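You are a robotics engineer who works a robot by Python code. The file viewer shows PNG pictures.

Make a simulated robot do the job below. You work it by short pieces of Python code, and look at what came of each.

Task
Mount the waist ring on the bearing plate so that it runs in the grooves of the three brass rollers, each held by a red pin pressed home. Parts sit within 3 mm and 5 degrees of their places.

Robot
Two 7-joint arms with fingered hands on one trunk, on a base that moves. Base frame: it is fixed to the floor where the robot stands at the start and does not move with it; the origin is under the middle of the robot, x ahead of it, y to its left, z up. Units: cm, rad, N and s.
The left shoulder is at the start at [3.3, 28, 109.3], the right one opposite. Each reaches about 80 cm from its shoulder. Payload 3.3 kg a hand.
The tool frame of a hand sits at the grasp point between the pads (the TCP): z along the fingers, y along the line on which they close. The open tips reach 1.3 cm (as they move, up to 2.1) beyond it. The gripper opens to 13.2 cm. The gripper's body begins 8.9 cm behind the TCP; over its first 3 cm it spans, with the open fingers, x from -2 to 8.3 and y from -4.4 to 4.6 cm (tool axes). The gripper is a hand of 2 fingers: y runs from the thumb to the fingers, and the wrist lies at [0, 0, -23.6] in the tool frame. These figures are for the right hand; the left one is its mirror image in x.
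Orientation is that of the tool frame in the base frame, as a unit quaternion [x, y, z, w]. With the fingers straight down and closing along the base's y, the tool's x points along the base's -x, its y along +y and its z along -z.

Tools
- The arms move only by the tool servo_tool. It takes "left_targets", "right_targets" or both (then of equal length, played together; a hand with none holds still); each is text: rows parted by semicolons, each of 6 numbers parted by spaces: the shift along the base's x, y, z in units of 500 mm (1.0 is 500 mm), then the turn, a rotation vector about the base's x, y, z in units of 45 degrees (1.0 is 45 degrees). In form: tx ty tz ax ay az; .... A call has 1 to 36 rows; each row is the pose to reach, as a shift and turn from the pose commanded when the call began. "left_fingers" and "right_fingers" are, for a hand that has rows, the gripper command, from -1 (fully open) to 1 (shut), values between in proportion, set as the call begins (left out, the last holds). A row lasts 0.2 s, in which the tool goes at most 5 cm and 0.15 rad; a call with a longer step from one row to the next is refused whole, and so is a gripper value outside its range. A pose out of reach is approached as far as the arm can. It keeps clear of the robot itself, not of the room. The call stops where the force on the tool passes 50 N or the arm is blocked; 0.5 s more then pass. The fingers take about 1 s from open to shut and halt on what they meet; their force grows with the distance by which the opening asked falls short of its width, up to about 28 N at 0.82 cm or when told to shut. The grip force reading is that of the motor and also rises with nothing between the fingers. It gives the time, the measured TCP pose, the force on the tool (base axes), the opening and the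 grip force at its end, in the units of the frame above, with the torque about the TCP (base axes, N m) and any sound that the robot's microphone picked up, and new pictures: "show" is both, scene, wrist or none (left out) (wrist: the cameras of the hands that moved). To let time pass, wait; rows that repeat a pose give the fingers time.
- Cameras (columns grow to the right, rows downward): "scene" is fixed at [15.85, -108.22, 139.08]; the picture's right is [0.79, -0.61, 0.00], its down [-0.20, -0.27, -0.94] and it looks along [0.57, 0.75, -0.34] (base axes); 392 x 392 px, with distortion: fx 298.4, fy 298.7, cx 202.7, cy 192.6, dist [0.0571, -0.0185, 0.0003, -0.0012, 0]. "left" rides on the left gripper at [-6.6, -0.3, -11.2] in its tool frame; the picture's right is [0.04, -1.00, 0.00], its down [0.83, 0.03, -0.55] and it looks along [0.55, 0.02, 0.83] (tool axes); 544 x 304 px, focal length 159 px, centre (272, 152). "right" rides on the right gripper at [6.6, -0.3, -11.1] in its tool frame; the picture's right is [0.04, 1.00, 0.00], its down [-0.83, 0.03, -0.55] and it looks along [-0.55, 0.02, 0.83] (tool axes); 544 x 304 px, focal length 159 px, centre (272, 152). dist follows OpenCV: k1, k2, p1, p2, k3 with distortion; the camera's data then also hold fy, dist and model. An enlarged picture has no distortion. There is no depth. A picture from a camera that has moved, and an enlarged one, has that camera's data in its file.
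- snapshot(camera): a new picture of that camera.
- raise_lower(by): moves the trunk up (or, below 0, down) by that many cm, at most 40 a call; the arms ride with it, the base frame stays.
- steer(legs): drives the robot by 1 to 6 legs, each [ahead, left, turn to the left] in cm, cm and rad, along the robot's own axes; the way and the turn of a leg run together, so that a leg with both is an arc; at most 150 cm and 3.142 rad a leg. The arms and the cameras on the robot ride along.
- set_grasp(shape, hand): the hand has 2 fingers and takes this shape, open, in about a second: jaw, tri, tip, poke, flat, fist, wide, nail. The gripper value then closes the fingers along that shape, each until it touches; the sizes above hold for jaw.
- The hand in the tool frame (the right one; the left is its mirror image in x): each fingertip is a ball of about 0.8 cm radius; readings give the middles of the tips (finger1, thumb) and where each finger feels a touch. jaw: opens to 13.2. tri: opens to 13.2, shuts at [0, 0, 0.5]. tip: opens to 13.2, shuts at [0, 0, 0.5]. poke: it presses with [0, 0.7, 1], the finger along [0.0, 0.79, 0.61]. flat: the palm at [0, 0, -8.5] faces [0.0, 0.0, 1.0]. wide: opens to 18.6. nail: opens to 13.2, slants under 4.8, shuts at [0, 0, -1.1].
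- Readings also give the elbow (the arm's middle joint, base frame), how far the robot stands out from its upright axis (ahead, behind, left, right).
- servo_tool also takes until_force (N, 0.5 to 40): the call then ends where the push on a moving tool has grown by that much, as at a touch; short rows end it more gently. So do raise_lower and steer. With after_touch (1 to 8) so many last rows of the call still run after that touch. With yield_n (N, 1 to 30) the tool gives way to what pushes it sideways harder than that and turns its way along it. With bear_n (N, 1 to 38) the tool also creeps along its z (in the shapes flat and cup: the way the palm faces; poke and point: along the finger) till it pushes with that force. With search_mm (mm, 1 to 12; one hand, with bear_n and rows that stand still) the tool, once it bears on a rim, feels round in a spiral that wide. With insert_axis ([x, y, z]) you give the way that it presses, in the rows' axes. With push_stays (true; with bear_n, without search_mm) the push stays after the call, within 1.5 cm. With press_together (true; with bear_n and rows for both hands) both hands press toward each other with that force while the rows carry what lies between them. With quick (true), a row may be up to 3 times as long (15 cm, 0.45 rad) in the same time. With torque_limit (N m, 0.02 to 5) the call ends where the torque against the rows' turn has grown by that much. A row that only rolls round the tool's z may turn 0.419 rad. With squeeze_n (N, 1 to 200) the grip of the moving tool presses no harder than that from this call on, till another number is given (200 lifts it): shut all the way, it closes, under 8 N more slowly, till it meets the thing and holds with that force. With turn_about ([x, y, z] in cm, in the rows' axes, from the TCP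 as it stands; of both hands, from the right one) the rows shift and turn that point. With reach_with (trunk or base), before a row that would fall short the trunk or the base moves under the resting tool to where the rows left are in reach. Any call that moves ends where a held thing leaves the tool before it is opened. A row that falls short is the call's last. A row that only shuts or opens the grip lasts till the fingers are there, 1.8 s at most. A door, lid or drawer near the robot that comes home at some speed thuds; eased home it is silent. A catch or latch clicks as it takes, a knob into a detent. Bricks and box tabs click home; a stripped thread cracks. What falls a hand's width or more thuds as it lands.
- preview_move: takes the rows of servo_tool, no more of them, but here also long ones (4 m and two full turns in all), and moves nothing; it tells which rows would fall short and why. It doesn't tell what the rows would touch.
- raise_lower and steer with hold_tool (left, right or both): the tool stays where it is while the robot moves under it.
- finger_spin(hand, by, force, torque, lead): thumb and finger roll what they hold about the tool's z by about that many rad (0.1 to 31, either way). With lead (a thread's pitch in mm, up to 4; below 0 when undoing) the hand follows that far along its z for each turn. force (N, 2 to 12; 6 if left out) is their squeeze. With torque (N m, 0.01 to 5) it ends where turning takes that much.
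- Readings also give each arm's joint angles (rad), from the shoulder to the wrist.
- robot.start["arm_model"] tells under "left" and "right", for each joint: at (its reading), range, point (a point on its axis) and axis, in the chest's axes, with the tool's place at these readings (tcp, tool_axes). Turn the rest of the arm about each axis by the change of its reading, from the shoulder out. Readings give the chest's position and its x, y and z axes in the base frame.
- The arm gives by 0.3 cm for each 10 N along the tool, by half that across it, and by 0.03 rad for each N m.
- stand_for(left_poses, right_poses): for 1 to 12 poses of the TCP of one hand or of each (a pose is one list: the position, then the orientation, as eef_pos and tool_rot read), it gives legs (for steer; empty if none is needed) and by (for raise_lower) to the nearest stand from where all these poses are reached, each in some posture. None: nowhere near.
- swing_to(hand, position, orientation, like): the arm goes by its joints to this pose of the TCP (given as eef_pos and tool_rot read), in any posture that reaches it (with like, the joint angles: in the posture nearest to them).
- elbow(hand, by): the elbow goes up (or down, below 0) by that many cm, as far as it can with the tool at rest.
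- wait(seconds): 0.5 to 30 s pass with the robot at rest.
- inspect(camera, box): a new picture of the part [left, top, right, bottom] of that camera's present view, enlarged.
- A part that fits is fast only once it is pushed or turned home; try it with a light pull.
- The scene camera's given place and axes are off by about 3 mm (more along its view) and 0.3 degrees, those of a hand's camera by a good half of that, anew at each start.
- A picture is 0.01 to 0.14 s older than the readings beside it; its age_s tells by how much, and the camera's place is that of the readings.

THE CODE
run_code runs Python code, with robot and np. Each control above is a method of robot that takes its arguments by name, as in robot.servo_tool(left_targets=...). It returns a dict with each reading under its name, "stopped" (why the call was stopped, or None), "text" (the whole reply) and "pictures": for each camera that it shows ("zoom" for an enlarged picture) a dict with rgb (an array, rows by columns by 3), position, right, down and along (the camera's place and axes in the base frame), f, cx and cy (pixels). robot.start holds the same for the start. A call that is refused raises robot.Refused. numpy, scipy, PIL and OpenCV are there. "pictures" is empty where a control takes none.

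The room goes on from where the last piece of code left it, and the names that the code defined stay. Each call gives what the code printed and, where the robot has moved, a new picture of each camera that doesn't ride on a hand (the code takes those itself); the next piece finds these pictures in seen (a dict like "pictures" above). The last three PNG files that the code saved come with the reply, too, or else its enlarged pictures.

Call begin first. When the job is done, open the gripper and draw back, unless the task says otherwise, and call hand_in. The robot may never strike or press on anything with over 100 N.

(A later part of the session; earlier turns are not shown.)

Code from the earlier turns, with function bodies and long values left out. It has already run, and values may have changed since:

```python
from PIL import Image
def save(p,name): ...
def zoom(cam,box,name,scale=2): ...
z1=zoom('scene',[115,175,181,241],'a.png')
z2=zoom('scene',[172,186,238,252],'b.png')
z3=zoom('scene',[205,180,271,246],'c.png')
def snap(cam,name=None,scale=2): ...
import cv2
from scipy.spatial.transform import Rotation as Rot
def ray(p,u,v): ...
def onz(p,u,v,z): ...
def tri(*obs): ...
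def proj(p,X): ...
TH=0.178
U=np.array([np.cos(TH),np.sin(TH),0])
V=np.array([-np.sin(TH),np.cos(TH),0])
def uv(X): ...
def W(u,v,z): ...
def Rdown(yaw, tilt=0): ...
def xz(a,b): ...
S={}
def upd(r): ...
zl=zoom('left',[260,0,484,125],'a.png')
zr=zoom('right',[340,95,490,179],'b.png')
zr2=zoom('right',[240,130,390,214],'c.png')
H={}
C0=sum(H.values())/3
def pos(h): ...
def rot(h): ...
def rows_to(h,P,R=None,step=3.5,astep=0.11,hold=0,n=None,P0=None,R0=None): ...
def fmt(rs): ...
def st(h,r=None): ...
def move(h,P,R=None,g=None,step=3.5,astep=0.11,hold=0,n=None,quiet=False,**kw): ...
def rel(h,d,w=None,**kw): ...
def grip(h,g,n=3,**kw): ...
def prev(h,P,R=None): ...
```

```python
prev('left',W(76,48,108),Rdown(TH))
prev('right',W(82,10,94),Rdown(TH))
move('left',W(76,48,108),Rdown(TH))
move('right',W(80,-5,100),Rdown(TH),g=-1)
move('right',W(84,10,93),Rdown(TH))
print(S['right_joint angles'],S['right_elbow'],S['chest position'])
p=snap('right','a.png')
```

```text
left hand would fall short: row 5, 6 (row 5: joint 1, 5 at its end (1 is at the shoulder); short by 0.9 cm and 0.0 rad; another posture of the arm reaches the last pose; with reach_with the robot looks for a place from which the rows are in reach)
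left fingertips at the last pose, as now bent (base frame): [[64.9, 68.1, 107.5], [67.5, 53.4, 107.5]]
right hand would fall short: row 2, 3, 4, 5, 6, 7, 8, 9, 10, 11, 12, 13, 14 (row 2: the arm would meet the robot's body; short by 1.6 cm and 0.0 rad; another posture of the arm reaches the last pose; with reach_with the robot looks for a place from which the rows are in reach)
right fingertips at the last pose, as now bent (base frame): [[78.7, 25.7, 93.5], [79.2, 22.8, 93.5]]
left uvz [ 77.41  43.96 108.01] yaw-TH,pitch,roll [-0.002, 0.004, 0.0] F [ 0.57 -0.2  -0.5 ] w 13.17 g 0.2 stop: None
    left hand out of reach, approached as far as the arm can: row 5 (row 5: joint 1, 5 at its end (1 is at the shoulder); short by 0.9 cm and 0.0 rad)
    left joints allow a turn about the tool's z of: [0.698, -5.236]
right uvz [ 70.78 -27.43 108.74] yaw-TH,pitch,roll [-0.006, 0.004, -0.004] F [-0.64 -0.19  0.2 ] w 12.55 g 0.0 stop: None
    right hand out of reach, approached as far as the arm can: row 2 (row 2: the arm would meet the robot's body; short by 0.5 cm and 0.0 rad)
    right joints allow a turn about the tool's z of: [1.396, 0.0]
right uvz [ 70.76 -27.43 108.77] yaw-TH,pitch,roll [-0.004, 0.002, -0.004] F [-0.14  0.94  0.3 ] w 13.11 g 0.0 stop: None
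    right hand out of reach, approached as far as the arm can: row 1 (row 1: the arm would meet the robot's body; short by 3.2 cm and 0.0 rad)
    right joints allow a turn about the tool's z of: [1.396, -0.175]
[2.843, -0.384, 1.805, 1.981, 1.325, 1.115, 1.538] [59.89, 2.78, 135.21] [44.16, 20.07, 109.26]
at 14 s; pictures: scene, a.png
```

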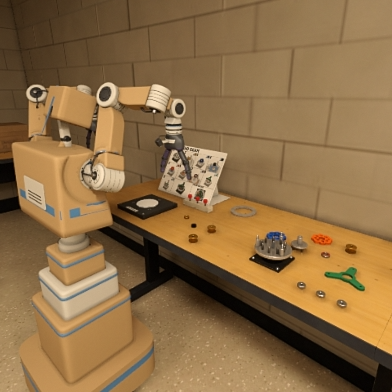

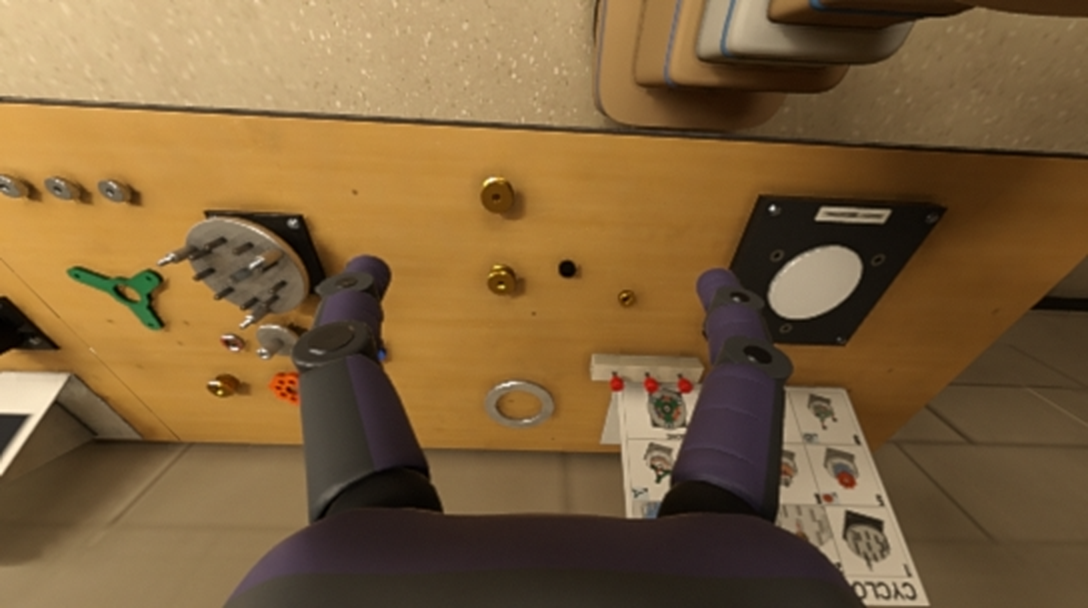

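```python
from scipy.optimize import least_squares
AM=robot.start['arm_model']
def fk(h,q,cp=None,cR=None,full=False):
    m=AM[h]; R=np.eye(3); t=np.zeros(3); pts=[]
    for i in range(7):
        a=np.array(m['axis'][i]); a/=np.linalg.norm(a); p=np.array(m['point'][i])
        pts.append(R@p+t)
        Ri=Rot.from_rotvec(a*(q[i]-m['at'][i])).as_matrix()
        t=R@(p-Ri@p)+t; R=R@Ri
    P=R@np.array(m['tcp'])+t; T=R@np.array(m['tool_axes']).T
    if cp is None: cp=np.array(S['chest position'])
    if cR is None: cR=np.array(S['chest axes']).T
    if full: return cp+cR@P, Rot.from_matrix(cR@T), [cp+cR@x for x in pts]
    return cp+cR@P, Rot.from_matrix(cR@T)
P,R=fk('right',S['right_joint angles']); print(P,pos('right'),(R*rot('right').inv()).as_rotvec())
def ik(h,P,R,q0,cp=None,cR=None,w=0.02,qref=None):
    rg=np.array(AM[h]['range']); mid=rg.mean(1); half=(rg[:,1]-rg[:,0])/2
    def f(q):
        p,r=fk(h,q,cp,cR)
        reg=((q-mid)/half)**3 if qref is None else (q-qref)
        return np.r_[(p-P),30*(r*R.inv()).as_rotvec(),w*reg*np.array([1,1,1,1,1,1,0.3])]
    s=least_squares(f,np.clip(q0,rg[:,0]+1e-3,rg[:,1]-1e-3),bounds=(rg[:,0],rg[:,1]),max_nfev=200)
    return s.x,np.linalg.norm(s.fun[:6])
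def iks(h,P,R,cp=None,cR=None,n=12):
    rg=np.array(AM[h]['range']); out=[]; rs=np.random.RandomState(0)
    for k in range(n):
        q,e=ik(h,P,R,rs.uniform(rg[:,0],rg[:,1]),cp,cR,w=0.3)
        if e<0.3 and not any(np.abs(q-o).max()<0.3 for o in out): out.append(q)
    return out
for dz in (0,15):
    cp=np.array(S['chest position'])+[0,0,dz]
    for q in iks('right',W(84,10,84),Rdown(TH),cp):
        print(dz,q,'elbow',uv(fk('right',q,cp,full=True)[2][3]))
print(uv(fk('right',np.array([0,0,0,0,0,0,0.]))[0]),uv(np.array(S['chest position'])))
```

```text
[ 74.1  -14.41 108.9 ] [ 74.5  -14.47 108.77] [ 0.01 -0.   -0.  ]
15 [ 0.58 -0.28 -0.74  1.34  0.45 -1.94 -1.23] elbow [ 63.96  -6.23 101.38]
15 [ 1.6  -0.23 -2.02  1.16 -1.15  0.14  1.42] elbow [ 76.37  -7.15 122.21]
[ 43.54 -16.09  29.77] [ 47.02  11.93 109.26]
at 14 s; pictures: none, as the robot has not moved
```

```python
def best(h,P,R,cp=None,cR=None,n=6,seeds=None):
    rg=np.array(AM[h]['range']); out=[]; rs=np.random.RandomState(0)
    seeds=seeds or [rs.uniform(rg[:,0],rg[:,1]) for k in range(n)]
    for s in seeds:
        q,e=ik(h,P,R,s,cp,cR,w=0.1)
        if e<0.1:
            mg=np.minimum(q-rg[:,0],rg[:,1]-q)[:6].min()
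            if not any(np.abs(q-o[1]).max()<0.3 for o in out): out.append((round(mg,2),q))
    return sorted(out,key=lambda x:-x[0])
cp0=np.array(S['chest position'])
import time; t=time.time()
for dz in (0,10,20,30):
  for (a,l) in ((38,-28),(38,-10),(50,-28)):
    o=best('right',cp0*[1,1,0]+W(a,l,83),Rdown(TH),cp0+[0,0,dz],n=8)
    print(dz,a,l,[(m,q.round(2).tolist()) for m,q in o[:3]])
print(time.time()-t)
```

```text
0 38 -28 [(np.float64(0.0), [-0.98, 2.57, 0.93, 1.86, -1.12, 0.32, 1.21])]
0 38 -10 []
0 50 -28 [(np.float64(0.16), [1.99, -0.24, 2.35, 1.03, 1.13, 0.64, 2.34])]
10 38 -28 [(np.float64(0.34), [1.79, 0.6, -2.09, 1.75, -1.13, 0.06, 1.12])]
10 38 -10 []
10 50 -28 [(np.float64(0.31), [1.69, 0.24, -2.16, 0.84, -1.16, 0.41, 0.67]), (np.float64(0.16), [1.7, -0.24, 2.2, 0.86, 1.13, 0.44, 2.44]), (np.float64(0.09), [0.84, 0.02, -0.12, 1.14, 0.28, -1.92, -1.77])]
20 38 -28 [(np.float64(0.38), [1.43, 0.57, -1.93, 1.49, -1.09, -0.13, 0.92]), (np.float64(0.14), [0.33, 0.07, -0.17, 1.6, 0.38, -1.87, -1.8]), (np.float64(0.0), [1.7, -0.4, 2.49, 1.57, 0.68, 0.07, 1.97])]
20 38 -10 [(np.float64(0.34), [1.44, 0.02, -1.97, 1.21, -1.12, -0.05, 1.22]), (np.float64(0.21), [0.45, -0.15, -0.57, 1.38, 0.42, -1.8, -1.4])]
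20 50 -28 [(np.float64(0.52), [0.95, 0.12, -0.07, 0.56, -0.82, -1.39, -0.8]), (np.float64(0.18), [1.41, -0.06, 2.38, 0.44, 0.92, 0.59, 2.46])]
30 38 -28 [(np.float64(0.54), [0.41, 0.14, -0.03, 1.1, -0.87, -1.38, -0.73]), (np.float64(0.44), [1.06, 0.45, -1.63, 1.04, -1.02, -0.28, 0.52]), (np.float64(0.01), [1.27, -0.39, 2.16, 1.13, 0.78, -0.03, 2.3])]
30 38 -10 [(np.float64(0.33), [0.68, -0.07, -0.63, 0.76, -0.87, -1.17, -0.18])]
30 50 -28 []
17.450690746307373
at 14 s; pictures: none, as the robot has not moved
```

```python
r=upd(robot.raise_lower(by=23)); st('right',r); print(S['chest position'],S['chest axes'])
P=W(84,-18,105)
q,e=ik('right',P,Rdown(TH),np.array([0.6,0.14,-0.05,1.3,-0.85,-1.38,-0.75]),w=0.1); print(q,e)
for m,q_ in best('right',P,Rdown(TH),n=8): print(m,q_)
PL=W(78,48,108)
for yaw in (0,np.pi/2,-np.pi/2,np.pi):
    for m,q_ in best('left',PL,Rdown(TH+yaw),n=6): print('left',yaw,m,q_)
```

```text
right uvz [ 70.89 -27.54 131.65] yaw-TH,pitch,roll [-0.004, 0.002, -0.004] F [-1.05  0.39  0.2 ] w 13.11 g 0.2 stop: None
[43.07, 19.77, 131.99] [[0.9849, 0.173, -0.0072], [-0.173, 0.9849, -0.0004], [0.0071, 0.0016, 1.0]]
[ 0.34  0.01  0.05  1.9  -0.   -2.01 -1.62] 11.339095803988965
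0.01 [ 2.24 -0.39  2.53  1.89  0.77  0.39  1.78]
0.0 [-0.99  2.57  0.78  1.86 -1.01  0.33  1.18]
left 0 0.22 [-0.68  2.35  0.56  2.13 -1.02  0.34 -2.01]
left 0 0.18 [ 2.27  0.93 -2.25  2.11 -1.29  0.29 -2.05]
left 1.5707963267948966 0.22 [-0.68  2.35  0.56  2.13 -1.02  0.34 -0.44]
left 1.5707963267948966 0.18 [ 2.27  0.93 -2.25  2.11 -1.29  0.29 -0.48]
left 1.5707963267948966 0.09 [ 2.34 -0.31  2.35  2.14  0.79  0.37 -0.12]
left -1.5707963267948966 0.11 [ 2.41 -0.24  2.46  2.15  0.65  0.38  3.  ]
left 3.141592653589793 0.22 [-0.68  2.35  0.56  2.13 -1.02  0.34  1.13]
left 3.141592653589793 0.09 [ 2.34 -0.31  2.35  2.14  0.79  0.37  1.46]
at 17 s; pictures: scene
```

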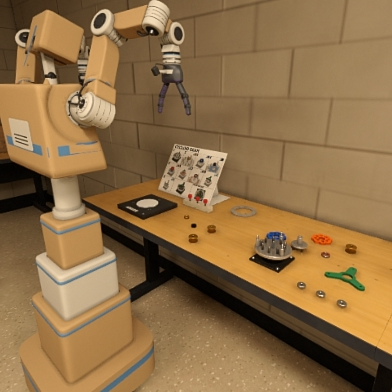

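```python
QE=np.array([1.6,0.6,-2.0,1.6,-1.1,0.0,1.0])
for P in (W(84,-18,105),W(84,-18,100),W(88,-18,105),W(84,10,95),W(84,10,83),W(75,-32,80),W(87,-32,80)):
    q,e=ik('right',P,Rdown(TH),QE,w=0.1); print(uv(P),q,round(e,2),uv(fk('right',q,full=True)[2][3]))
P=W(86,-20,106); q,e=ik('right',P,Rdown(TH),QE,w=0.1); print(q,e)
try:
    r=upd(robot.swing_to(hand='right',position=list(P),orientation=list(Rdown(TH).as_quat()),like=list(q))); st('right',r); print(S['right_joint angles'])
except robot.Refused as ex: print('refused',ex)
```

```text
[ 84. -18. 105.] [ 2.05  0.64 -2.18  1.84 -1.17  0.28  1.14] 0.0 [ 70.13 -31.7  142.  ]
[ 84. -18. 100.] [ 1.88  0.65 -2.13  1.8  -1.15  0.16  1.11] 0.0 [ 71.32 -31.91 138.11]
[ 88. -18. 105.] [ 2.01  0.55 -2.19  1.61 -1.17  0.35  1.01] 0.0 [ 71.75 -29.35 141.57]
[84. 10. 95.] [ 1.65 -0.23 -2.04  1.17 -1.14  0.25  1.44] 0.0 [ 75.23  -7.01 132.81]
[84. 10. 83.] [ 1.2  -0.35 -1.91  0.57 -1.17 -0.02  0.98] 0.0 [ 71.75  -3.7  121.57]
[ 75. -32.  80.] [ 0.91  1.06 -1.56  1.53 -0.98 -0.28  0.38] 0.0 [ 60.58 -40.18 121.87]
[ 87. -32.  80.] [ 1.12  0.64 -1.69  0.77 -1.03  0.02  0.15] 0.0 [ 69.69 -31.38 120.78]
[ 2.07  0.64 -2.21  1.72 -1.19  0.34  1.02] 0.00022621116516847444
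refused it found no way there; nothing moved
at 17 s; pictures: scene
```

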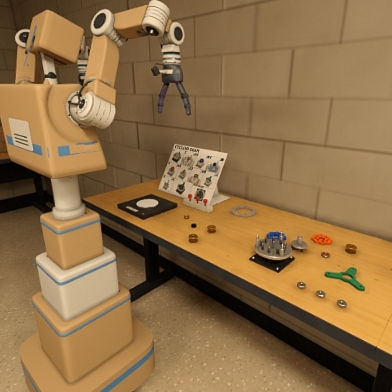

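```python
q0=np.array(S['right_joint angles'])
path=[q0,np.array([2.4,0.35,1.7,1.3,0.8,0.7,1.4]),np.array([1.9,1.0,1.2,0.5,0.3,0.3,1.2]),np.array([1.8,1.05,0.0,0.4,0.0,0.3,1.15]),np.array([1.8,1.05,-1.3,0.5,-0.4,0.3,1.1]),np.array([1.95,0.85,-1.9,1.1,-0.85,0.3,1.05]),q]
for a,b in zip(path,path[1:]):
    for s in (0.33,0.66,1):
        P,R,pts=fk('right',a+(b-a)*s,full=True); print(uv(P),'elbow',uv(pts[3]),'wrist',uv(pts[5]))
    print()
```

```text
[ 73.93 -38.2  130.26] elbow [ 62.94 -15.15 156.88] wrist [ 72.73 -36.   153.76]
[ 74.82 -50.1  127.81] elbow [ 64.92 -22.04 154.78] wrist [ 73.41 -44.58 150.75]
[ 72.51 -62.6  125.12] elbow [ 65.56 -28.8  151.24] wrist [ 72.12 -52.92 146.68]

[ 65.27 -75.86 127.9 ] elbow [ 65.54 -34.15 146.34] wrist [ 69.13 -59.86 144.87]
[ 59.29 -85.26 133.3 ] elbow [ 63.6  -38.61 141.53] wrist [ 66.19 -64.9  143.12]
[ 57.33 -91.13 138.29] elbow [ 59.81 -42.09 137.4 ] wrist [ 63.54 -68.44 140.6 ]

[ 58.31 -89.39 151.75] elbow [ 59.78 -42.   137.91] wrist [ 64.38 -67.52 145.19]
[ 65.43 -85.07 161.73] elbow [ 60.15 -41.75 138.2 ] wrist [ 67.31 -65.82 148.14]
[ 76.83 -79.58 165.53] elbow [ 60.83 -41.43 138.11] wrist [ 71.53 -63.89 148.67]

[ 89.57 -71.35 165.6 ] elbow [ 61.88 -40.85 138.08] wrist [ 76.29 -60.82 149.12]
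[101.01 -64.32 157.43] elbow [ 62.86 -40.37 137.57] wrist [ 80.95 -58.03 146.63]
[107.52 -60.29 142.48] elbow [ 63.6  -40.08 136.61] wrist [ 84.27 -56.16 141.42]

[112.21 -47.24 137.01] elbow [ 65.07 -38.87 137.32] wrist [ 89.03 -48.85 141.34]
[112.2  -36.22 128.86] elbow [ 66.34 -37.62 138.12] wrist [ 91.8  -41.54 139.55]
[107.7  -28.8  119.35] elbow [ 67.45 -36.3  139.04] wrist [ 92.47 -34.97 136.33]

[101.9  -22.36 113.97] elbow [ 68.45 -34.84 140.08] wrist [ 91.66 -28.63 134.33]
[ 94.39 -19.45 109.28] elbow [ 69.29 -33.32 141.18] wrist [ 89.42 -23.59 132.01]
[ 86. -20. 106.] elbow [ 69.98 -31.7  142.34] wrist [ 86.   -20.01 129.64]
at 17 s; pictures: none, as the robot has not moved
```

```python
path=[q0,np.array([2.4,0.35,1.7,1.3,0.8,0.7,1.4]),np.array([1.9,1.05,1.2,0.6,0.3,0.3,1.2]),np.array([1.8,1.25,0.3,0.5,0.0,0.2,1.15]),np.array([1.8,1.3,-0.6,0.5,-0.3,0.2,1.15]),np.array([1.8,1.3,-1.4,0.6,-0.6,0.2,1.1]),np.array([1.95,1.1,-1.95,1.2,-1.0,0.25,1.05]),q]
for a,b in zip(path,path[1:]):
    print([uv(fk('right',a+(b-a)*s)[0]).round(0).tolist() for s in (0.5,1)])
def swingq(h,q):
    P,R=fk(h,q)
    r=upd(robot.swing_to(hand=h,position=[float(x) for x in P],orientation=[float(x) for x in R.as_quat()],like=[float(x) for x in q])); 
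    print(uv(pos(h)),S[h+'_joint angles'],S['stopped']); return r
for qq in path[1:]:
    try: swingq('right',qq)
    except robot.Refused as ex: print('refused',ex); break
    if np.abs(np.array(S['right_joint angles'])-qq).max()>0.7: print('other posture'); break
```

```text
[[75.0, -44.0, 129.0], [73.0, -63.0, 125.0]]
[[59.0, -81.0, 129.0], [49.0, -91.0, 137.0]]
[[48.0, -90.0, 153.0], [55.0, -87.0, 162.0]]
[[70.0, -82.0, 165.0], [83.0, -78.0, 159.0]]
[[94.0, -74.0, 147.0], [97.0, -70.0, 131.0]]
[[103.0, -53.0, 123.0], [99.0, -40.0, 112.0]]
[[95.0, -26.0, 109.0], [86.0, -20.0, 106.0]]
[ 72.6  -62.58 125.12] [2.384, 0.344, 1.665, 1.312, 0.848, 0.672, 1.419] None
[ 48.97 -91.08 137.14] [1.922, 1.019, 1.244, 0.67, 0.262, 0.272, 1.127] None
[ 55.23 -87.57 162.08] [1.81, 1.234, 0.379, 0.531, -0.042, 0.169, 1.066] None
[ 83.21 -78.82 158.86] [1.689, 1.312, -0.433, 0.546, -0.333, 0.169, 1.103] None
[ 96.87 -70.56 131.95] [1.71, 1.33, -1.229, 0.661, -0.641, 0.131, 1.052] None
[ 98.71 -39.79 112.79] [1.908, 1.117, -1.826, 1.211, -1.077, 0.206, 1.021] None
[ 85.98 -20.22 106.1 ] [2.032, 0.67, -2.131, 1.724, -1.251, 0.312, 1.002] None
at 31 s; pictures: scene
```

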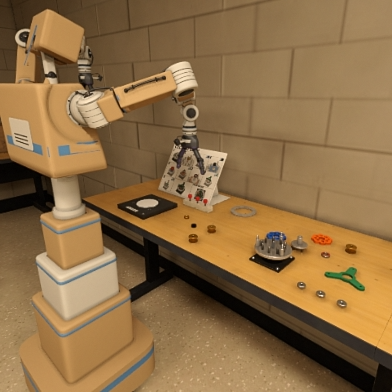

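```python
T=[W(80.8,16.7,83),W(80.8,16.7,94),W(80.7,3.2,83),W(80.7,3.2,94),W(95,10,83),W(103.2,-14,83.5),W(103.2,-3,83.5),W(103.2,-8,93),W(74.7,-32.7,80),W(86.6,-32.7,80)]
rg=np.array(AM['right']['range'])
def score(u,v,hd,z,T=T,show=False):
    cR=Rot.from_euler('z',TH+hd).as_matrix(); cp=W(u,v,z)+cR@[0.6,0,0]
    ms=[]
    for P in T:
        q,e=ik('right',P,Rdown(TH),QE,cp,cR,w=0.1)
        m=np.minimum(q-rg[:,0],rg[:,1]-q); m[3]=min(q[3]-0.35,rg[3,1]-q[3])
        ms.append(m[:6].min()-e)
        if show: print(uv(P),q,round(e,2))
    return min(ms)
res=[];t=time.time()
for u in (47,50):
  for v in (24,32):
    for hd in (0,0.2,0.4):
      for z in (121,127):
        res.append((round(score(u,v,hd,z),2),u,v,hd,z))
print(sorted(res)[::-1][:10],time.time()-t)
```

```text
[(np.float64(0.17), 47, 24, 0.2, 121), (np.float64(0.11), 50, 24, 0.2, 127), (np.float64(0.1), 47, 24, 0.2, 127), (np.float64(0.08), 50, 32, 0.2, 127), (np.float64(0.04), 50, 24, 0.2, 121), (np.float64(-0.0), 50, 32, 0.2, 121), (np.float64(-0.01), 47, 24, 0.4, 127), (np.float64(-0.1), 47, 32, 0.4, 127), (np.float64(-0.24), 47, 32, 0.2, 121), (np.float64(-0.26), 50, 24, 0, 121)] 60.207195520401
at 31 s; pictures: none, as the robot has not moved
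```

```python
def goto(u,v,hd,**kw):
    x,y,h=S['robot x, y, heading']; T=W(u,v,0); d=np.array([T[0]-x,T[1]-y])
    a=d@[np.cos(h),np.sin(h)]; l=d@[-np.sin(h),np.cos(h)]; dh=TH+hd-h
    legs=[[float(a),float(l),0.0]]
    if abs(dh)>0.02: legs.append([0,0,float(dh)])
    r=upd(robot.steer(legs=legs,**kw)); x,y,h=S['robot x, y, heading']; print('base',uv([x,y,0]),round(h-TH,3),r['stopped']); return r
goto(48,24,0.2)
r=upd(robot.raise_lower(by=-8)); st('right',r); st('left'); print(S['chest position'])
prev('right',W(84,10,93),Rdown(TH))
```

```text
base [47.61 23.58  0.  ] 0.201 None
right uvz [94.02  0.88 98.13] yaw-TH,pitch,roll [0.202, 0.001, 0.006] F [ 0.18 -0.13 -0.7 ] w 13.11 g 0.0 stop: None
left uvz [ 72.4   61.76 123.13] yaw-TH,pitch,roll [0.202, -0.0, 0.002] F [0.15 0.28 0.3 ] w 13.17 g 0.0 stop: None
[43.48, 32.01, 124.33]
every row is in reach
right fingertips at the last pose, as now bent (base frame): [[79.7, 31.9, 92.5], [82.3, 17.3, 92.6]]
at 35 s; pictures: scene
```

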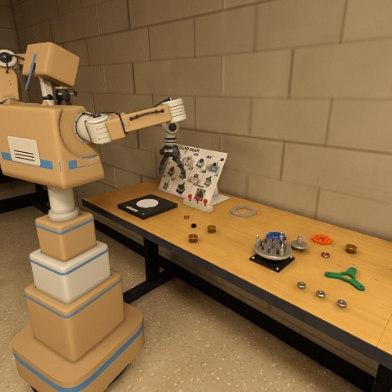

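```python
move('right',W(84,10,92),Rdown(TH),hold=1); print(S['right_joint angles'])
def look(cam,X,half=3.0,maxz=6):
    """enlarged picture round the point X (half = cm to each side)"""
    p=robot.snapshot(camera=cam)['pictures'][cam]
    c=proj(p,X)[0]; d=(np.array(X)-p['position'])@p['along']; hh,ww=p['rgb'].shape[:2]
    bh=max(2*half*p['f']/d*1.15,hh/maxz); bh=min(bh,hh); bw=bh*ww/hh
    l=np.clip(c[0]-bw/2,0,ww-bw); t=np.clip(c[1]-bh/2,0,hh-bh)
    return robot.inspect(camera=cam,box=[int(round(l)),int(round(t)),int(round(l+bw)),int(round(t+bh))])['pictures']['zoom']
def sample(p,X):
    sh=X.shape[:-1]; q=proj(p,X.reshape(-1,3)).reshape(*sh,2).astype(np.float32)-0.5
    return cv2.remap(p['rgb'],q[...,0],q[...,1],cv2.INTER_LINEAR)
def ortho(p,C,half,n=500):
    s=np.linspace(half,-half,n); X=np.array(C)+s[:,None,None]*U+s[None,:,None]*V
    return sample(p,X)
def show(ims,name,scale=1):
    if not isinstance(ims,list): ims=[ims]
    ims=[i['rgb'] if isinstance(i,dict) else i for i in ims]
    h=max(i.shape[0] for i in ims); ims=[np.pad(i,((0,h-i.shape[0]),(0,4),(0,0))) for i in ims]
    im=Image.fromarray(np.hstack(ims))
    if scale!=1: im=im.resize((int(im.width*scale),int(im.height*scale)),Image.LANCZOS)
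    im.save(name)
p=snap('right','a.png')
zs={k:look('right',H[k],1.5) for k in H}
show([ortho(zs[k],H[k],1.5,350) for k in H],'b.png')
```

```text
right uvz [84.14 10.05 91.86] yaw-TH,pitch,roll [0.004, 0.002, -0.004] F [-0.33 -0.14  0.2 ] w 13.11 g 0.1 stop: None
    right joints allow a turn about the tool's z of: [1.222, -4.887]
[1.855, 0.476, -2.011, 2.086, -1.185, 0.058, 1.765]
at 37 s; pictures: scene, a.png, b.png
```

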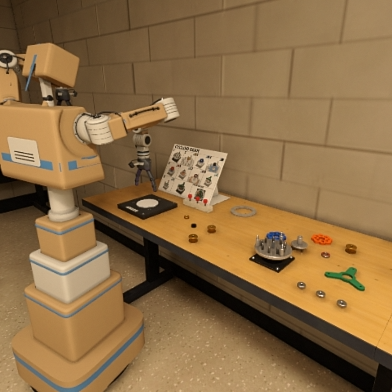

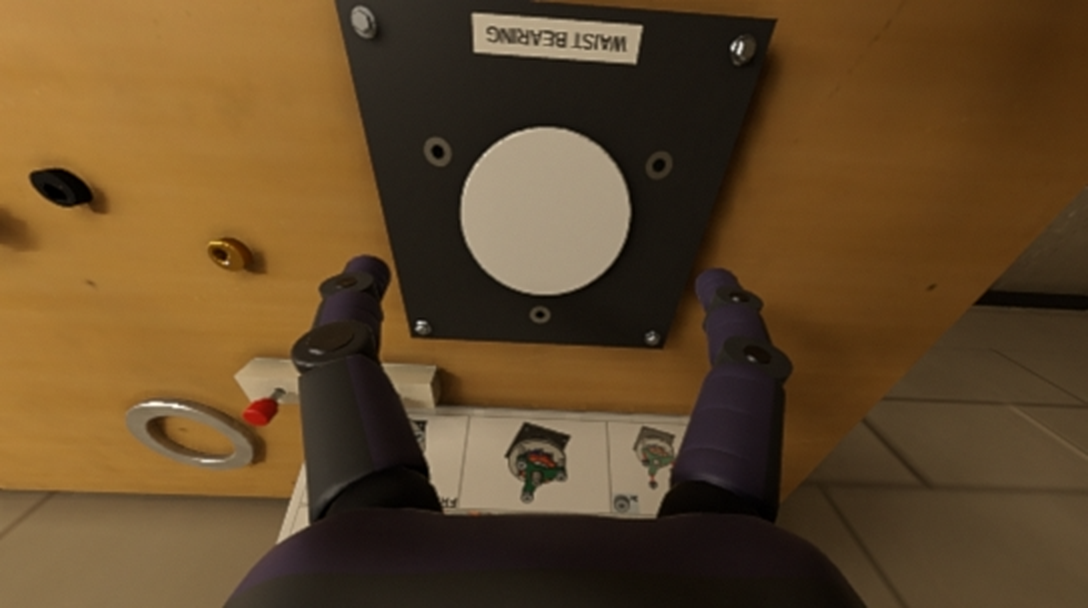

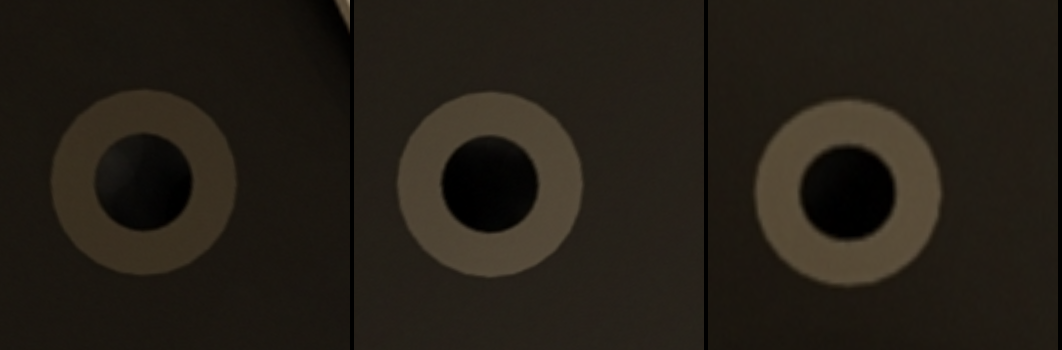

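```python
from scipy.ndimage import gaussian_filter1d
def fitcirc(p,C,r,sign=0,win=0.25,ang=None,iters=3,chan=None,fixr=False,N=90):
    """fit a horizontal circle (edge) near centre C, radius r. sign=-1: darker outside; +1 brighter outside"""
    C=np.array(C,float); a=np.linspace(0,2*np.pi,N,endpoint=False) if ang is None else np.radians(ang)
    D=np.cos(a)[:,None]*U+np.sin(a)[:,None]*V
    for it in range(iters):
        s=np.linspace(-win,win,61); X=C+D[:,None,:]*(r+s)[None,:,None]
        im=sample(p,X).astype(float)
        g=im.mean(2) if chan is None else chan(im)
        d=gaussian_filter1d(g,2.0,axis=1,order=1); d=np.abs(d) if sign==0 else d*sign
        k=d[:,2:-2].argmax(1)+2; ii=np.arange(len(k)); w=d[ii,k]
        den=d[ii,k-1]-2*d[ii,k]+d[ii,k+1]; off=np.where(np.abs(den)>1e-9,0.5*(d[ii,k-1]-d[ii,k+1])/np.where(np.abs(den)>1e-9,den,1),0).clip(-1,1)
        E=C+D*(r+s[k]+off*(s[1]-s[0]))[:,None]
        f=lambda x: np.hypot(E[:,0]-x[0],E[:,1]-x[1])-(r if fixr else x[2])
        o=least_squares(f,[C[0],C[1],r],loss='cauchy',f_scale=0.015)
        C[:2]=o.x[:2]; r=r if fixr else o.x[2]; win=max(win*0.6,0.08)
    return C,r,float(np.median(np.abs(o.fun))),E
def findhole(p,X):
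    o=ortho(p,X,1.6,160).astype(np.float32).mean(2)
    yy,xx=np.mgrid[-50:51,-50:51]; rr=np.hypot(xx,yy)*3.2/159
    T=((rr>0.42)&(rr<0.8)).astype(np.float32)-0.3*(rr<=0.42)
    m=cv2.matchTemplate(o,T.astype(np.float32),cv2.TM_CCOEFF_NORMED); i,j=np.unravel_index(m.argmax(),m.shape)
    C=np.array(X)+U*(1.6-(i+50)*3.2/159)+V*(1.6-(j+50)*3.2/159)
    C,r,e,_=fitcirc(p,C,0.8,-1,0.15)
    return C,r,e,float(m.max())
OBS=[]
def calview(cam='right'):
    for k in H:
        p0=robot.snapshot(camera=cam)['pictures'][cam]; c=proj(p0,H[k])[0]
        if not(15<c[0]<529 and 15<c[1]<235): continue
        z=look(cam,H[k],1.6); C,r,e,m=findhole(z,H[k])
        ok=m>0.8 and e<0.012
        print('  ',k,uv(C),round(r,3),round(e,3),round(m,2),ok)
        if ok: OBS.append((cam,k,z,proj(z,C)[0],r))
calview()
for P,R in [(W(84,10,92),Rdown(TH+0.8)),(W(84,10,92),Rdown(TH+1.6)),(W(84,10,92),Rdown(TH+2.4)),(W(84,10,92),Rdown(TH+3.1))]:
    move('right',P,R,hold=2); calview()
print(S['right_joint angles'])
```

```text
A [80.74 17.02 81.96] 0.795 0.002 0.96 True
   B [80.61  3.49 82.04] 0.793 0.002 0.96 True
   C [92.37 10.14 81.98] 0.796 0.004 0.97 True
right uvz [84.11  9.82 92.02] yaw-TH,pitch,roll [0.798, -0.005, 0.002] F [-0.01 -0.61 -0.2 ] w 13.11 g 0.0 stop: None
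    right joints allow a turn about the tool's z of: [2.094, -4.014]
   A [80.71 17.12 81.96] 0.799 0.003 0.96 True
   B [80.55  3.52 82.04] 0.797 0.002 0.93 True
   C [92.38 10.17 81.98] 0.799 0.003 0.97 True
right uvz [83.9   9.96 92.05] yaw-TH,pitch,roll [1.6, 0.007, 0.002] F [-0.08 -1.    0.7 ] w 13.11 g 0.2 stop: None
    right joints allow a turn about the tool's z of: [2.793, -3.142]
   A [80.63 16.98 81.96] 0.796 0.004 0.96 True
   B [80.53  3.44 82.04] 0.793 0.002 0.96 True
   C [92.3  10.11 81.98] 0.796 0.003 0.97 True
right uvz [83.86 10.21 91.98] yaw-TH,pitch,roll [2.398, -0.002, 0.001] F [0.38 0.44 0.4 ] w 13.11 g 0.1 stop: None
    right joints allow a turn about the tool's z of: [3.665, -2.443]
   A [80.59 16.96 81.96] 0.796 0.004 0.96 True
   B [80.49  3.42 82.04] 0.795 0.002 0.97 True
   C [92.26 10.09 81.98] 0.796 0.002 0.95 True
right uvz [84.2   9.87 91.96] yaw-TH,pitch,roll [-3.175, -0.004, -0.0] F [-0.05 -0.3   0.3 ] w 13.11 g 0.1 stop: None
    right joints allow a turn about the tool's z of: [4.363, -1.745]
   A [80.62 16.7  81.96] 0.798 0.003 0.95 True
   B [80.53  3.16 82.04] 0.797 0.003 0.96 True
   C [92.3   9.8  81.98] 0.798 0.002 0.95 True
[1.988, 0.407, -2.224, 2.094, -0.976, 0.093, -1.309]
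at 45 s; pictures: scene, 107_zoom.png, 110_zoom.png, 113_zoom.png
```

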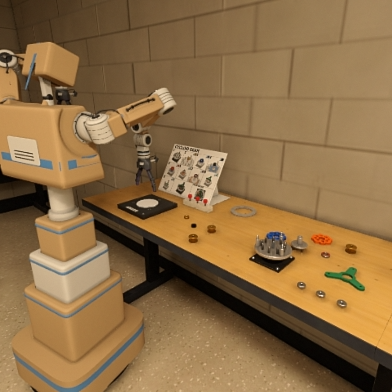

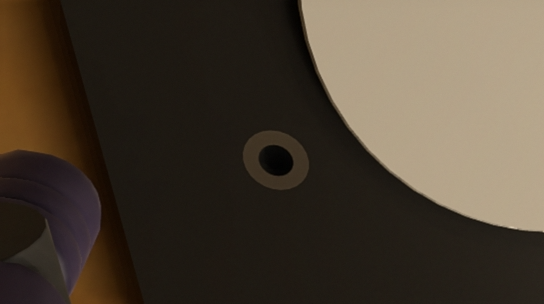

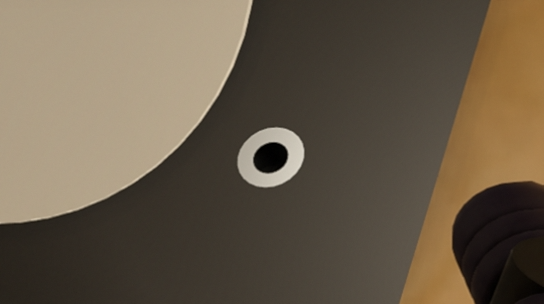

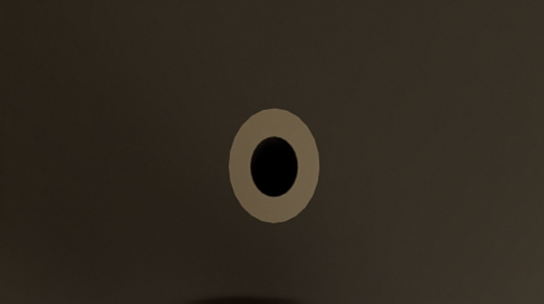

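```python
for P,R in [(W(84,10,87),Rdown(TH+2.7)),(W(84,10,87),Rdown(TH+1.9)),(W(84,10,87),Rdown(TH+1.1)),(W(84,10,87),Rdown(TH+0.3)),(W(84,10,87),Rdown(TH-0.6)),(W(84,10,90),Rdown(TH-1.0)),
            (W(86,10,88),Rdown(TH,0.3)),(W(88,10,88),Rdown(TH,-0.3)),(W(85,10,98),Rdown(TH)),(W(87,7,87),Rdown(TH))]:
    move('right',P,R,hold=2); calview()
CAL={'right':np.zeros(6),'left':np.zeros(6)}
def corr(p,x):
    A=np.array([p['right'],p['down'],p['along']]).T
    q=dict(p); q['position']=np.array(p['position'])+A@x[:3]
    B=A@Rot.from_rotvec(x[3:]).as_matrix(); q['right'],q['down'],q['along']=B.T
    return q
def ba(OBS):
    keys=list(H); views=sorted({tuple(o[2]['position']) for o in OBS})
    def f(x):
        r=[]
        for cam,k,z,px,rad in OBS:
            vi=views.index(tuple(z['position'])); dv=x[15+6*vi:21+6*vi]
            q=corr(z,x[:6]+dv); X=x[6+3*keys.index(k):9+3*keys.index(k)]
            r+=list((proj(q,X)[0]-px)/0.5)
        dv=x[15:].reshape(-1,6)/[0.04,0.04,0.04,0.002,0.002,0.002]
        return np.r_[r,dv.ravel(),x[:3]/0.25,x[3:6]/0.004]
    x0=np.r_[np.zeros(6),np.concatenate([H[k] for k in keys]),np.zeros(6*len(views))]
    o=least_squares(f,x0,x_scale='jac')
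    cov=np.linalg.inv(o.jac.T@o.jac)
    print('cam',np.round(o.x[:6],4).tolist(),'sd',np.sqrt(np.diag(cov))[:9].round(4).tolist(),'px rms',np.sqrt(np.mean(o.fun[:2*len(OBS)]**2))*0.5,'view rms',o.x[15:].reshape(-1,6).std(0).round(4).tolist())
    return o.x[:6],{k:o.x[6+3*i:9+3*i] for i,k in enumerate(keys)}
xc,H2=ba(OBS)
for k in H2: print(k,uv(H2[k]))
C0=sum(H2.values())/3; print(uv(C0),[np.linalg.norm(h-C0) for h in H2.values()])
```

```text
right uvz [83.82 10.09 87.13] yaw-TH,pitch,roll [2.693, 0.002, 0.002] F [ 0.51  0.01 -0.1 ] w 13.11 g 0.1 stop: None
    right joints allow a turn about the tool's z of: [4.014, -2.094]
   A [80.55 16.69 81.96] 0.795 0.003 0.94 True
   B [80.45  3.15 82.04] 0.795 0.003 0.97 True
   C [92.22  9.79 81.98] 0.797 0.002 0.95 True
right uvz [84.05  9.91 86.99] yaw-TH,pitch,roll [1.9, 0.001, 0.002] F [ 0.36 -0.27 -0.6 ] w 13.11 g 0.0 stop: None
    right joints allow a turn about the tool's z of: [3.142, -2.793]
   A [80.58 16.98 81.96] 0.797 0.003 0.96 True
   B [80.44  3.4  82.04] 0.796 0.002 0.97 True
   C [92.26 10.05 81.98] 0.798 0.002 0.95 True
right uvz [84.01 10.02 86.98] yaw-TH,pitch,roll [1.099, 0.0, 0.0] F [-0.6   0.62  0.8 ] w 13.11 g 0.1 stop: None
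    right joints allow a turn about the tool's z of: [2.443, -3.665]
   A [80.68 16.93 81.96] 0.798 0.003 0.95 True
   B [80.54  3.34 82.04] 0.795 0.002 0.95 True
   C [92.37 10.01 81.98] 0.797 0.003 0.97 True
right uvz [84.   10.03 86.99] yaw-TH,pitch,roll [0.301, 0.001, -0.004] F [-0.42 -0.64 -0.5 ] w 13.11 g 0.1 stop: None
    right joints allow a turn about the tool's z of: [1.571, -4.538]
   A [80.84 16.96 81.96] 0.794 0.003 0.96 True
   B [80.72  3.45 82.04] 0.791 0.002 0.95 True
   C [92.46 10.09 81.98] 0.795 0.003 0.97 True
right uvz [84.02 10.09 87.02] yaw-TH,pitch,roll [-0.601, -0.001, -0.004] F [ 0.65 -0.32  0.1 ] w 13.11 g 0.1 stop: None
    right joints allow a turn about the tool's z of: [0.698, -5.411]
   A [80.94 16.84 81.96] 0.797 0.002 0.95 True
   B [80.8   3.33 82.04] 0.793 0.002 0.97 True
   C [92.58  9.96 81.98] 0.796 0.004 0.98 True
right uvz [83.91  9.97 89.94] yaw-TH,pitch,roll [-0.999, -0.001, 0.003] F [ 0.36 -0.27 -0.5 ] w 13.11 g 0.0 stop: None
    right joints allow a turn about the tool's z of: [0.175, -5.76]
   A [80.87 16.79 81.96] 0.797 0.002 0.96 True
   B [80.74  3.28 82.04] 0.795 0.003 0.97 True
   C [92.54  9.91 81.98] 0.797 0.003 0.97 True
right uvz [86.11  9.89 87.9 ] yaw-TH,pitch,roll [0.003, -0.3, -0.003] F [ 0.18 -0.13 -0.3 ] w 13.11 g 0.0 stop: None
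    right joints allow a turn about the tool's z of: [1.047, -5.061]
   A [80.97 16.87 81.96] 0.802 0.002 0.95 True
   B [80.81  3.22 82.04] 0.8 0.002 0.96 True
   C [92.69  9.91 81.98] 0.804 0.003 0.97 True
right uvz [87.88 10.09 88.1 ] yaw-TH,pitch,roll [0.001, 0.3, 0.003] F [-0.82 -0.06 -0.1 ] w 13.11 g 0.2 stop: None
    right joints allow a turn about the tool's z of: [1.745, -4.538]
   A [80.87 16.89 81.96] 0.794 0.002 0.96 True
   B [80.78  3.4  82.04] 0.792 0.002 0.97 True
   C [92.51 10.03 81.98] 0.795 0.002 0.96 True
right uvz [85.07  9.87 97.92] yaw-TH,pitch,roll [-0.006, 0.002, 0.002] F [ 0.25  0.26 -0.1 ] w 13.11 g 0.1 stop: None
    right joints allow a turn about the tool's z of: [1.222, -4.887]
   A [80.78 16.96 81.96] 0.799 0.003 0.96 True
   B [80.64  3.39 82.04] 0.797 0.003 0.96 True
   C [92.46 10.05 81.98] 0.798 0.004 0.97 True
right uvz [86.95  7.24 87.06] yaw-TH,pitch,roll [0.008, -0.004, -0.002] F [-0.24  0.35  0.2 ] w 13.11 g 0.1 stop: None
    right joints allow a turn about the tool's z of: [1.571, -4.538]
   A [80.93 16.9  81.96] 0.794 0.002 0.96 True
   B [80.81  3.38 82.04] 0.792 0.002 0.95 True
   C [92.56 10.02 81.98] 0.795 0.002 0.98 True
cam [-0.1034, -0.1062, -0.2353, -0.0027, -0.0005, 0.0016] sd [0.0296, 0.0644, 0.0993, 0.0012, 0.0021, 0.003, 0.0327, 0.0333, 0.1088] px rms 0.12393188460311504 view rms [0.0345, 0.0268, 0.0376, 0.001, 0.0012, 0.0012]
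A [80.73 16.85 82.06]
B [80.57  3.24 82.06]
C [92.43  9.92 82.06]
[84.58 10.   82.06] [np.float64(7.85492014833662), np.float64(7.8555647298071305), np.float64(7.855629379466436)]
at 64 s; pictures: scene, 208_zoom.png, 211_zoom.png, 214_zoom.png
```

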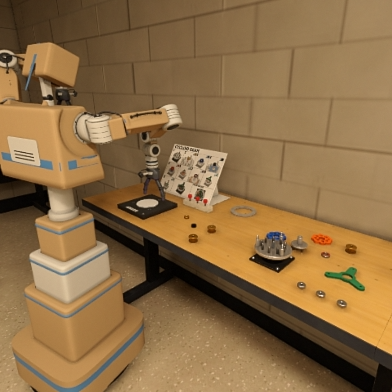

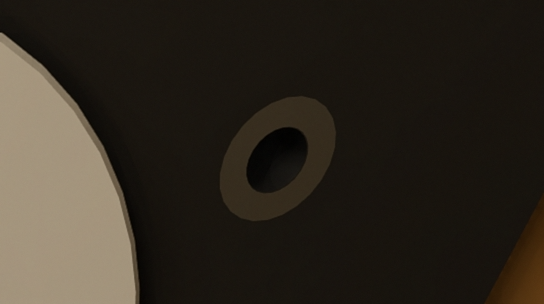

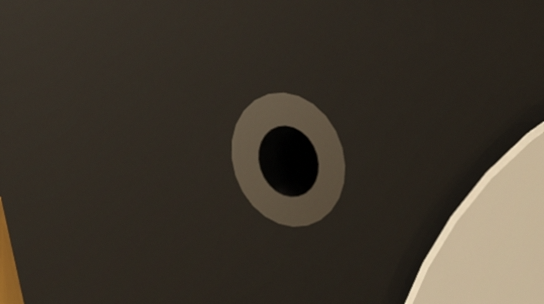

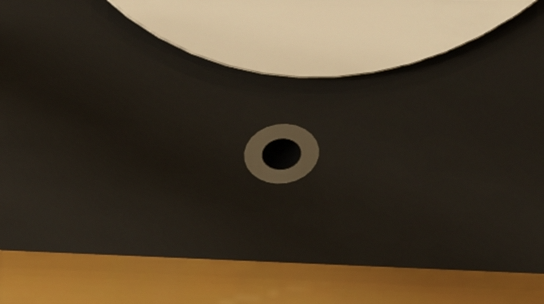

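```python
CAL['right']=xc; H=H2
_look=look
def look(cam,X,half=3.0,maxz=6):
    z=_look(cam,X,half,maxz); return corr(z,CAL[cam]) if cam in CAL else z
z=look('right',C0+[0,0,0.5],8)
for zz in (82.5,82.6,82.7):
    c,r,e,_=fitcirc(z,np.r_[C0[:2],zz],5.6,-1,0.4); print(zz,uv(c),r,e)
show(z,'a.png',2)
move('right',W(84.6,10,85),Rdown(TH),g=1,hold=5)
r=rel('right',[0,0,-1.8],n=18,until_force=2); print(S['right_fingertips'])
r=upd(robot.wait(seconds=0.5)); st('right',r)
rel('right',[0,0,4])
```

```text
82.5 [84.62  9.98 82.5 ] 5.601275289119388 0.008145436385340599
82.6 [84.59  9.96 82.6 ] 5.565757003661988 0.010642633729889273
82.7 [84.56  9.94 82.7 ] 5.532632393356162 0.011211152460834928
right uvz [84.73  9.77 84.94] yaw-TH,pitch,roll [-0.004, 0.004, 0.004] F [ 0.16 -0.23  0.2 ] w 8.66 g 0.1 stop: None
    right joints allow a turn about the tool's z of: [1.396, -4.712]
right uvz [84.66  9.89 84.31] yaw-TH,pitch,roll [-0.004, 0.004, 0.002] F [ 0.06 -0.82  1.3 ] w 1.63 g 0.0 stop: stopped in row 11 (right hand): the force on the tool changed by as much as was asked; the commanded pose now lies on the row's line, as far along as the tool got
    right_touch: [-, [-0.07, -2.1, 1.4]]
    right joints allow a turn about the tool's z of: [1.396, -4.712]
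    stopped in row 11 (right hand): the force on the tool changed by as much as was asked; the commanded pose now lies on the row's line, as far along as the tool got
[[0.08, 1.31, 0.43], [-0.01, -1.96, 0.55]]
right uvz [84.66  9.89 84.32] yaw-TH,pitch,roll [-0.004, 0.004, 0.002] F [-0.17 -0.38  2.6 ] w 0.94 g 0.0 stop: None
    right_touch: [-, [-0.08, -1.4, 1.5]]
right uvz [84.63  9.96 88.1 ] yaw-TH,pitch,roll [-0.004, 0.002, 0.004] F [ 0.43  0.13 -0.4 ] w 0.01 g 0.2 stop: None
    right joints allow a turn about the tool's z of: [1.396, -4.712]
at 70 s; pictures: scene, a.png
```

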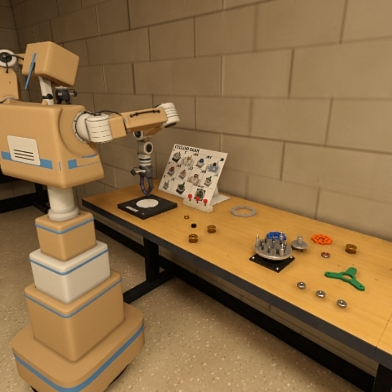

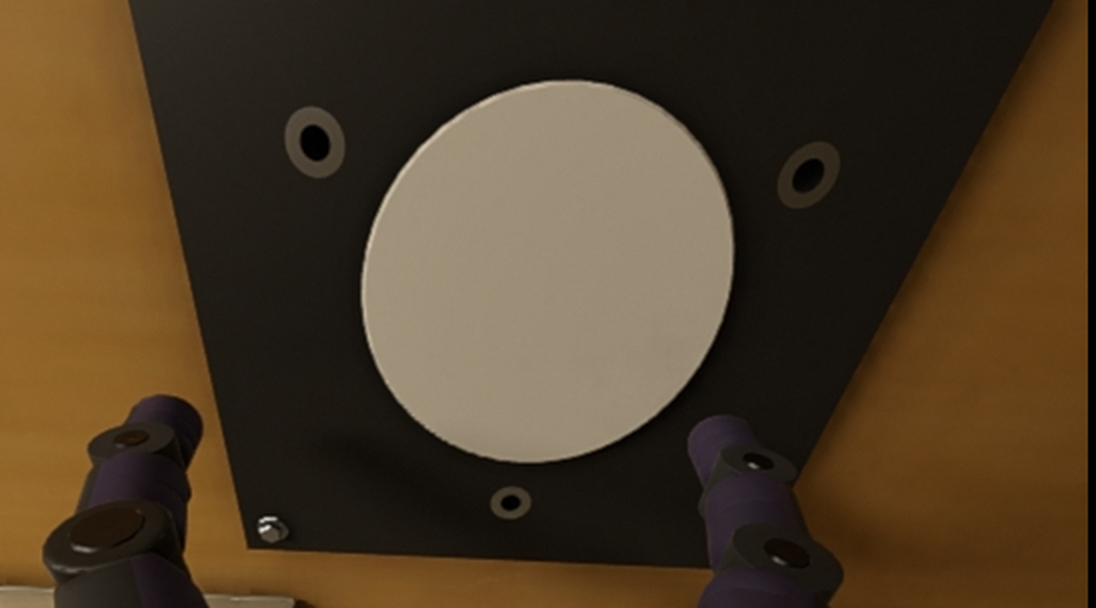

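```python
move('right',W(86,-10,93),Rdown(TH),g=-0.2)
move('right',W(86.5,-32.7,87),Rdown(TH),hold=2); print(S['right_joint angles'])
R2=W(86.6,-32.7,81.6)
za=look('right',R2,3); show(za,'a.png',2)
move('right',W(83,-32.7,86),Rdown(TH,0.45),hold=2); print(S['right_joint angles'])
zb=look('right',R2,3); show(zb,'b.png',2)
```

```text
right uvz [ 86.02 -10.26  92.94] yaw-TH,pitch,roll [-0.002, 0.004, 0.0] F [-0.05  0.31 -1.2 ] w 7.84 g 0.0 stop: None
    right joints allow a turn about the tool's z of: [1.92, -4.014]
right uvz [ 86.51 -32.52  87.2 ] yaw-TH,pitch,roll [-0.004, 0.0, -0.004] F [ 0.24  0.77 -0.9 ] w 7.84 g 0.1 stop: None
    right joints allow a turn about the tool's z of: [2.793, -3.142]
[1.93, 1.452, -2.278, 1.36, -1.22, 0.108, 0.117]
right uvz [ 82.99 -32.65  86.06] yaw-TH,pitch,roll [0.004, -0.449, -0.005] F [0.15 0.28 0.7 ] w 7.84 g 0.0 stop: None
    right joints allow a turn about the tool's z of: [3.316, -2.967]
[1.806, 2.051, -2.128, 1.834, -0.787, -0.168, -0.105]
at 76 s; pictures: scene, a.png, b.png
```

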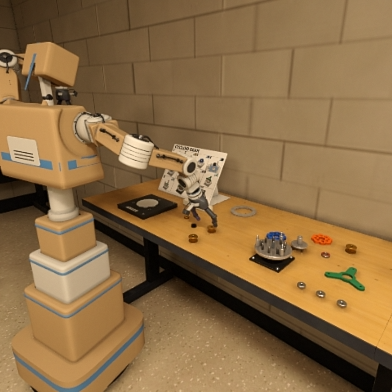

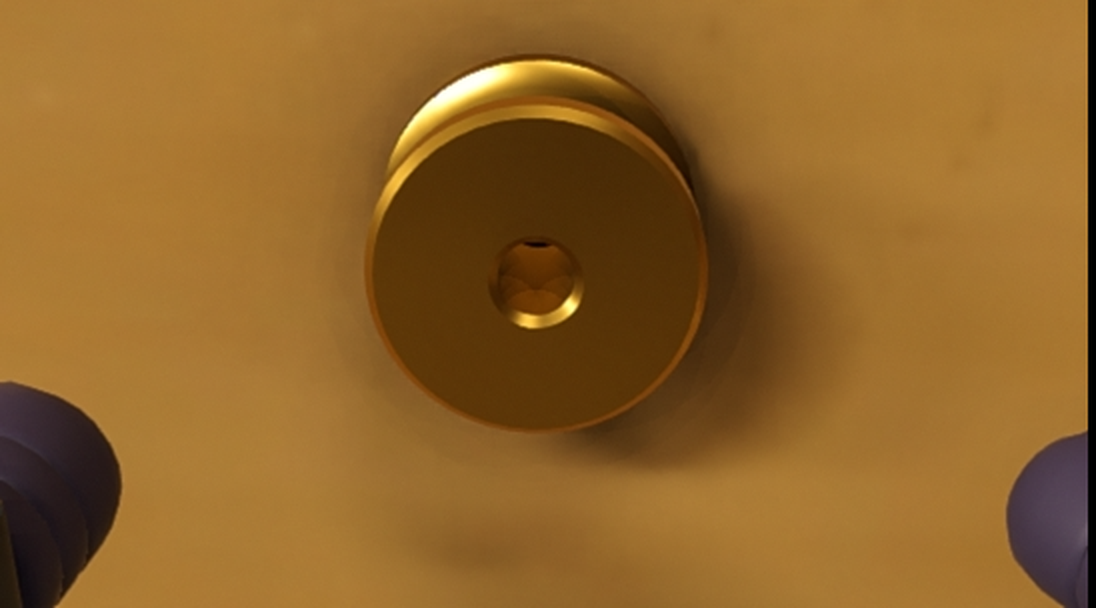

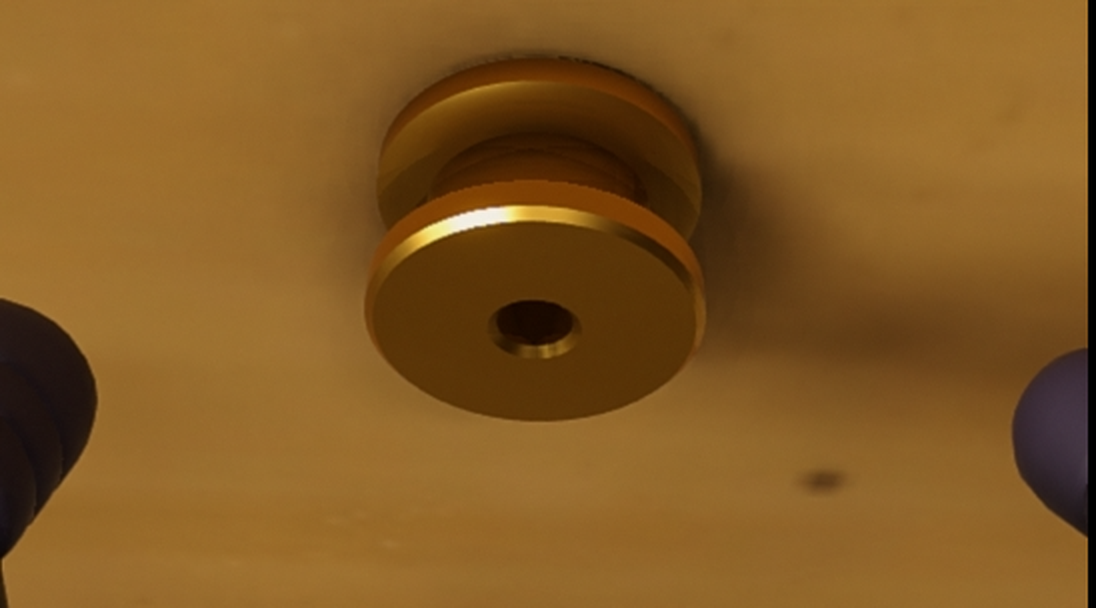

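```python
X,e=tri((za,536/2,283/2),(zb,535/2,328.5/2)); print(uv(X),e)
print('spot',uv(onz(zb,822/2,481/2,79.4)),uv(onz(zb,822/2,481/2,79.6)))
for z in (za,zb):
    c,r,e,_=fitcirc(z,X,1.8,0,0.15,ang=np.linspace(-70,70,50)); print('top',uv(c),r,e)
    c,r,e,_=fitcirc(z,X,0.53,0,0.07); print('cham',uv(c),r,e)
# profile along the near side (zb): heights of edges at radius 1.9
def zat(p,u,v,Cxy,r):
    o,d=ray(p,u,v); a=d[:2]@d[:2]; b=2*(o[:2]-Cxy[:2])@d[:2]; c=(o[:2]-Cxy[:2])@(o[:2]-Cxy[:2])-r*r
    t=(-b-np.sqrt(b*b-4*a*c))/2/a; return o[2]+t*d[2]
for y in (56,81,180,205,221): print(y,[round(zat(zb,540/2,y/2,X,r),2) for r in (1.8,1.9)])
print(zat(zb,540/2,133/2,X,1.3))
print(np.linalg.norm(onz(za,366/2,270/2,X[2]-0.1)-onz(za,708/2,270/2,X[2]-0.1)))
```

```text
[ 86.01 -32.91  82.32] [0.04, 0.04]
spot [ 93.35 -28.23  79.4 ] [ 93.04 -28.3   79.6 ]
top [ 85.97 -32.87  82.32] 1.8643137911606658 0.004904912782697224
cham [ 86.05 -32.86  82.32] 0.4933678446227207 0.0147591307513254
top [ 86.01 -32.95  82.32] 1.792716381879058 0.005227085698263134
cham [ 86.04 -32.95  82.32] 0.5186803765377159 0.004358119684944817
56 [np.float64(80.04), np.float64(80.15)]
81 [np.float64(80.41), np.float64(80.52)]
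180 [np.float64(81.82), np.float64(81.91)]
205 [np.float64(82.16), np.float64(82.25)]
221 [np.float64(82.37), np.float64(82.46)]
80.67300523189047
3.742718196918331
at 76 s; pictures: none, as the robot has not moved
```

```python
R2=W(86.01,-32.92,82.35); ZT=80.05; ZP=82.06
move('right',W(88,-20,92),Rdown(TH,0.3))
move('right',W(97,-9,90),Rdown(TH,0.35),hold=2); print(S['right_joint angles'])
PN=W(102.7,-8.6,84)
za=look('right',PN,4.5); show(za,'a.png',2)
snap('right','b.png')
```

```text
right uvz [ 87.91 -20.01  92.02] yaw-TH,pitch,roll [-0.003, -0.31, -0.003] F [-0.39  0.07 -0.4 ] w 7.85 g 0.0 stop: None
    right joints allow a turn about the tool's z of: [2.269, -3.491]
right uvz [96.91 -9.18 89.88] yaw-TH,pitch,roll [0.004, -0.34, 0.007] F [-0.02 -0.1  -0.2 ] w 7.85 g 0.0 stop: None
    right joints allow a turn about the tool's z of: [2.094, -4.014]
[1.705, 1.115, -1.997, 1.901, -1.045, -0.325, 0.925]
at 80 s; pictures: scene, a.png, b.png
```

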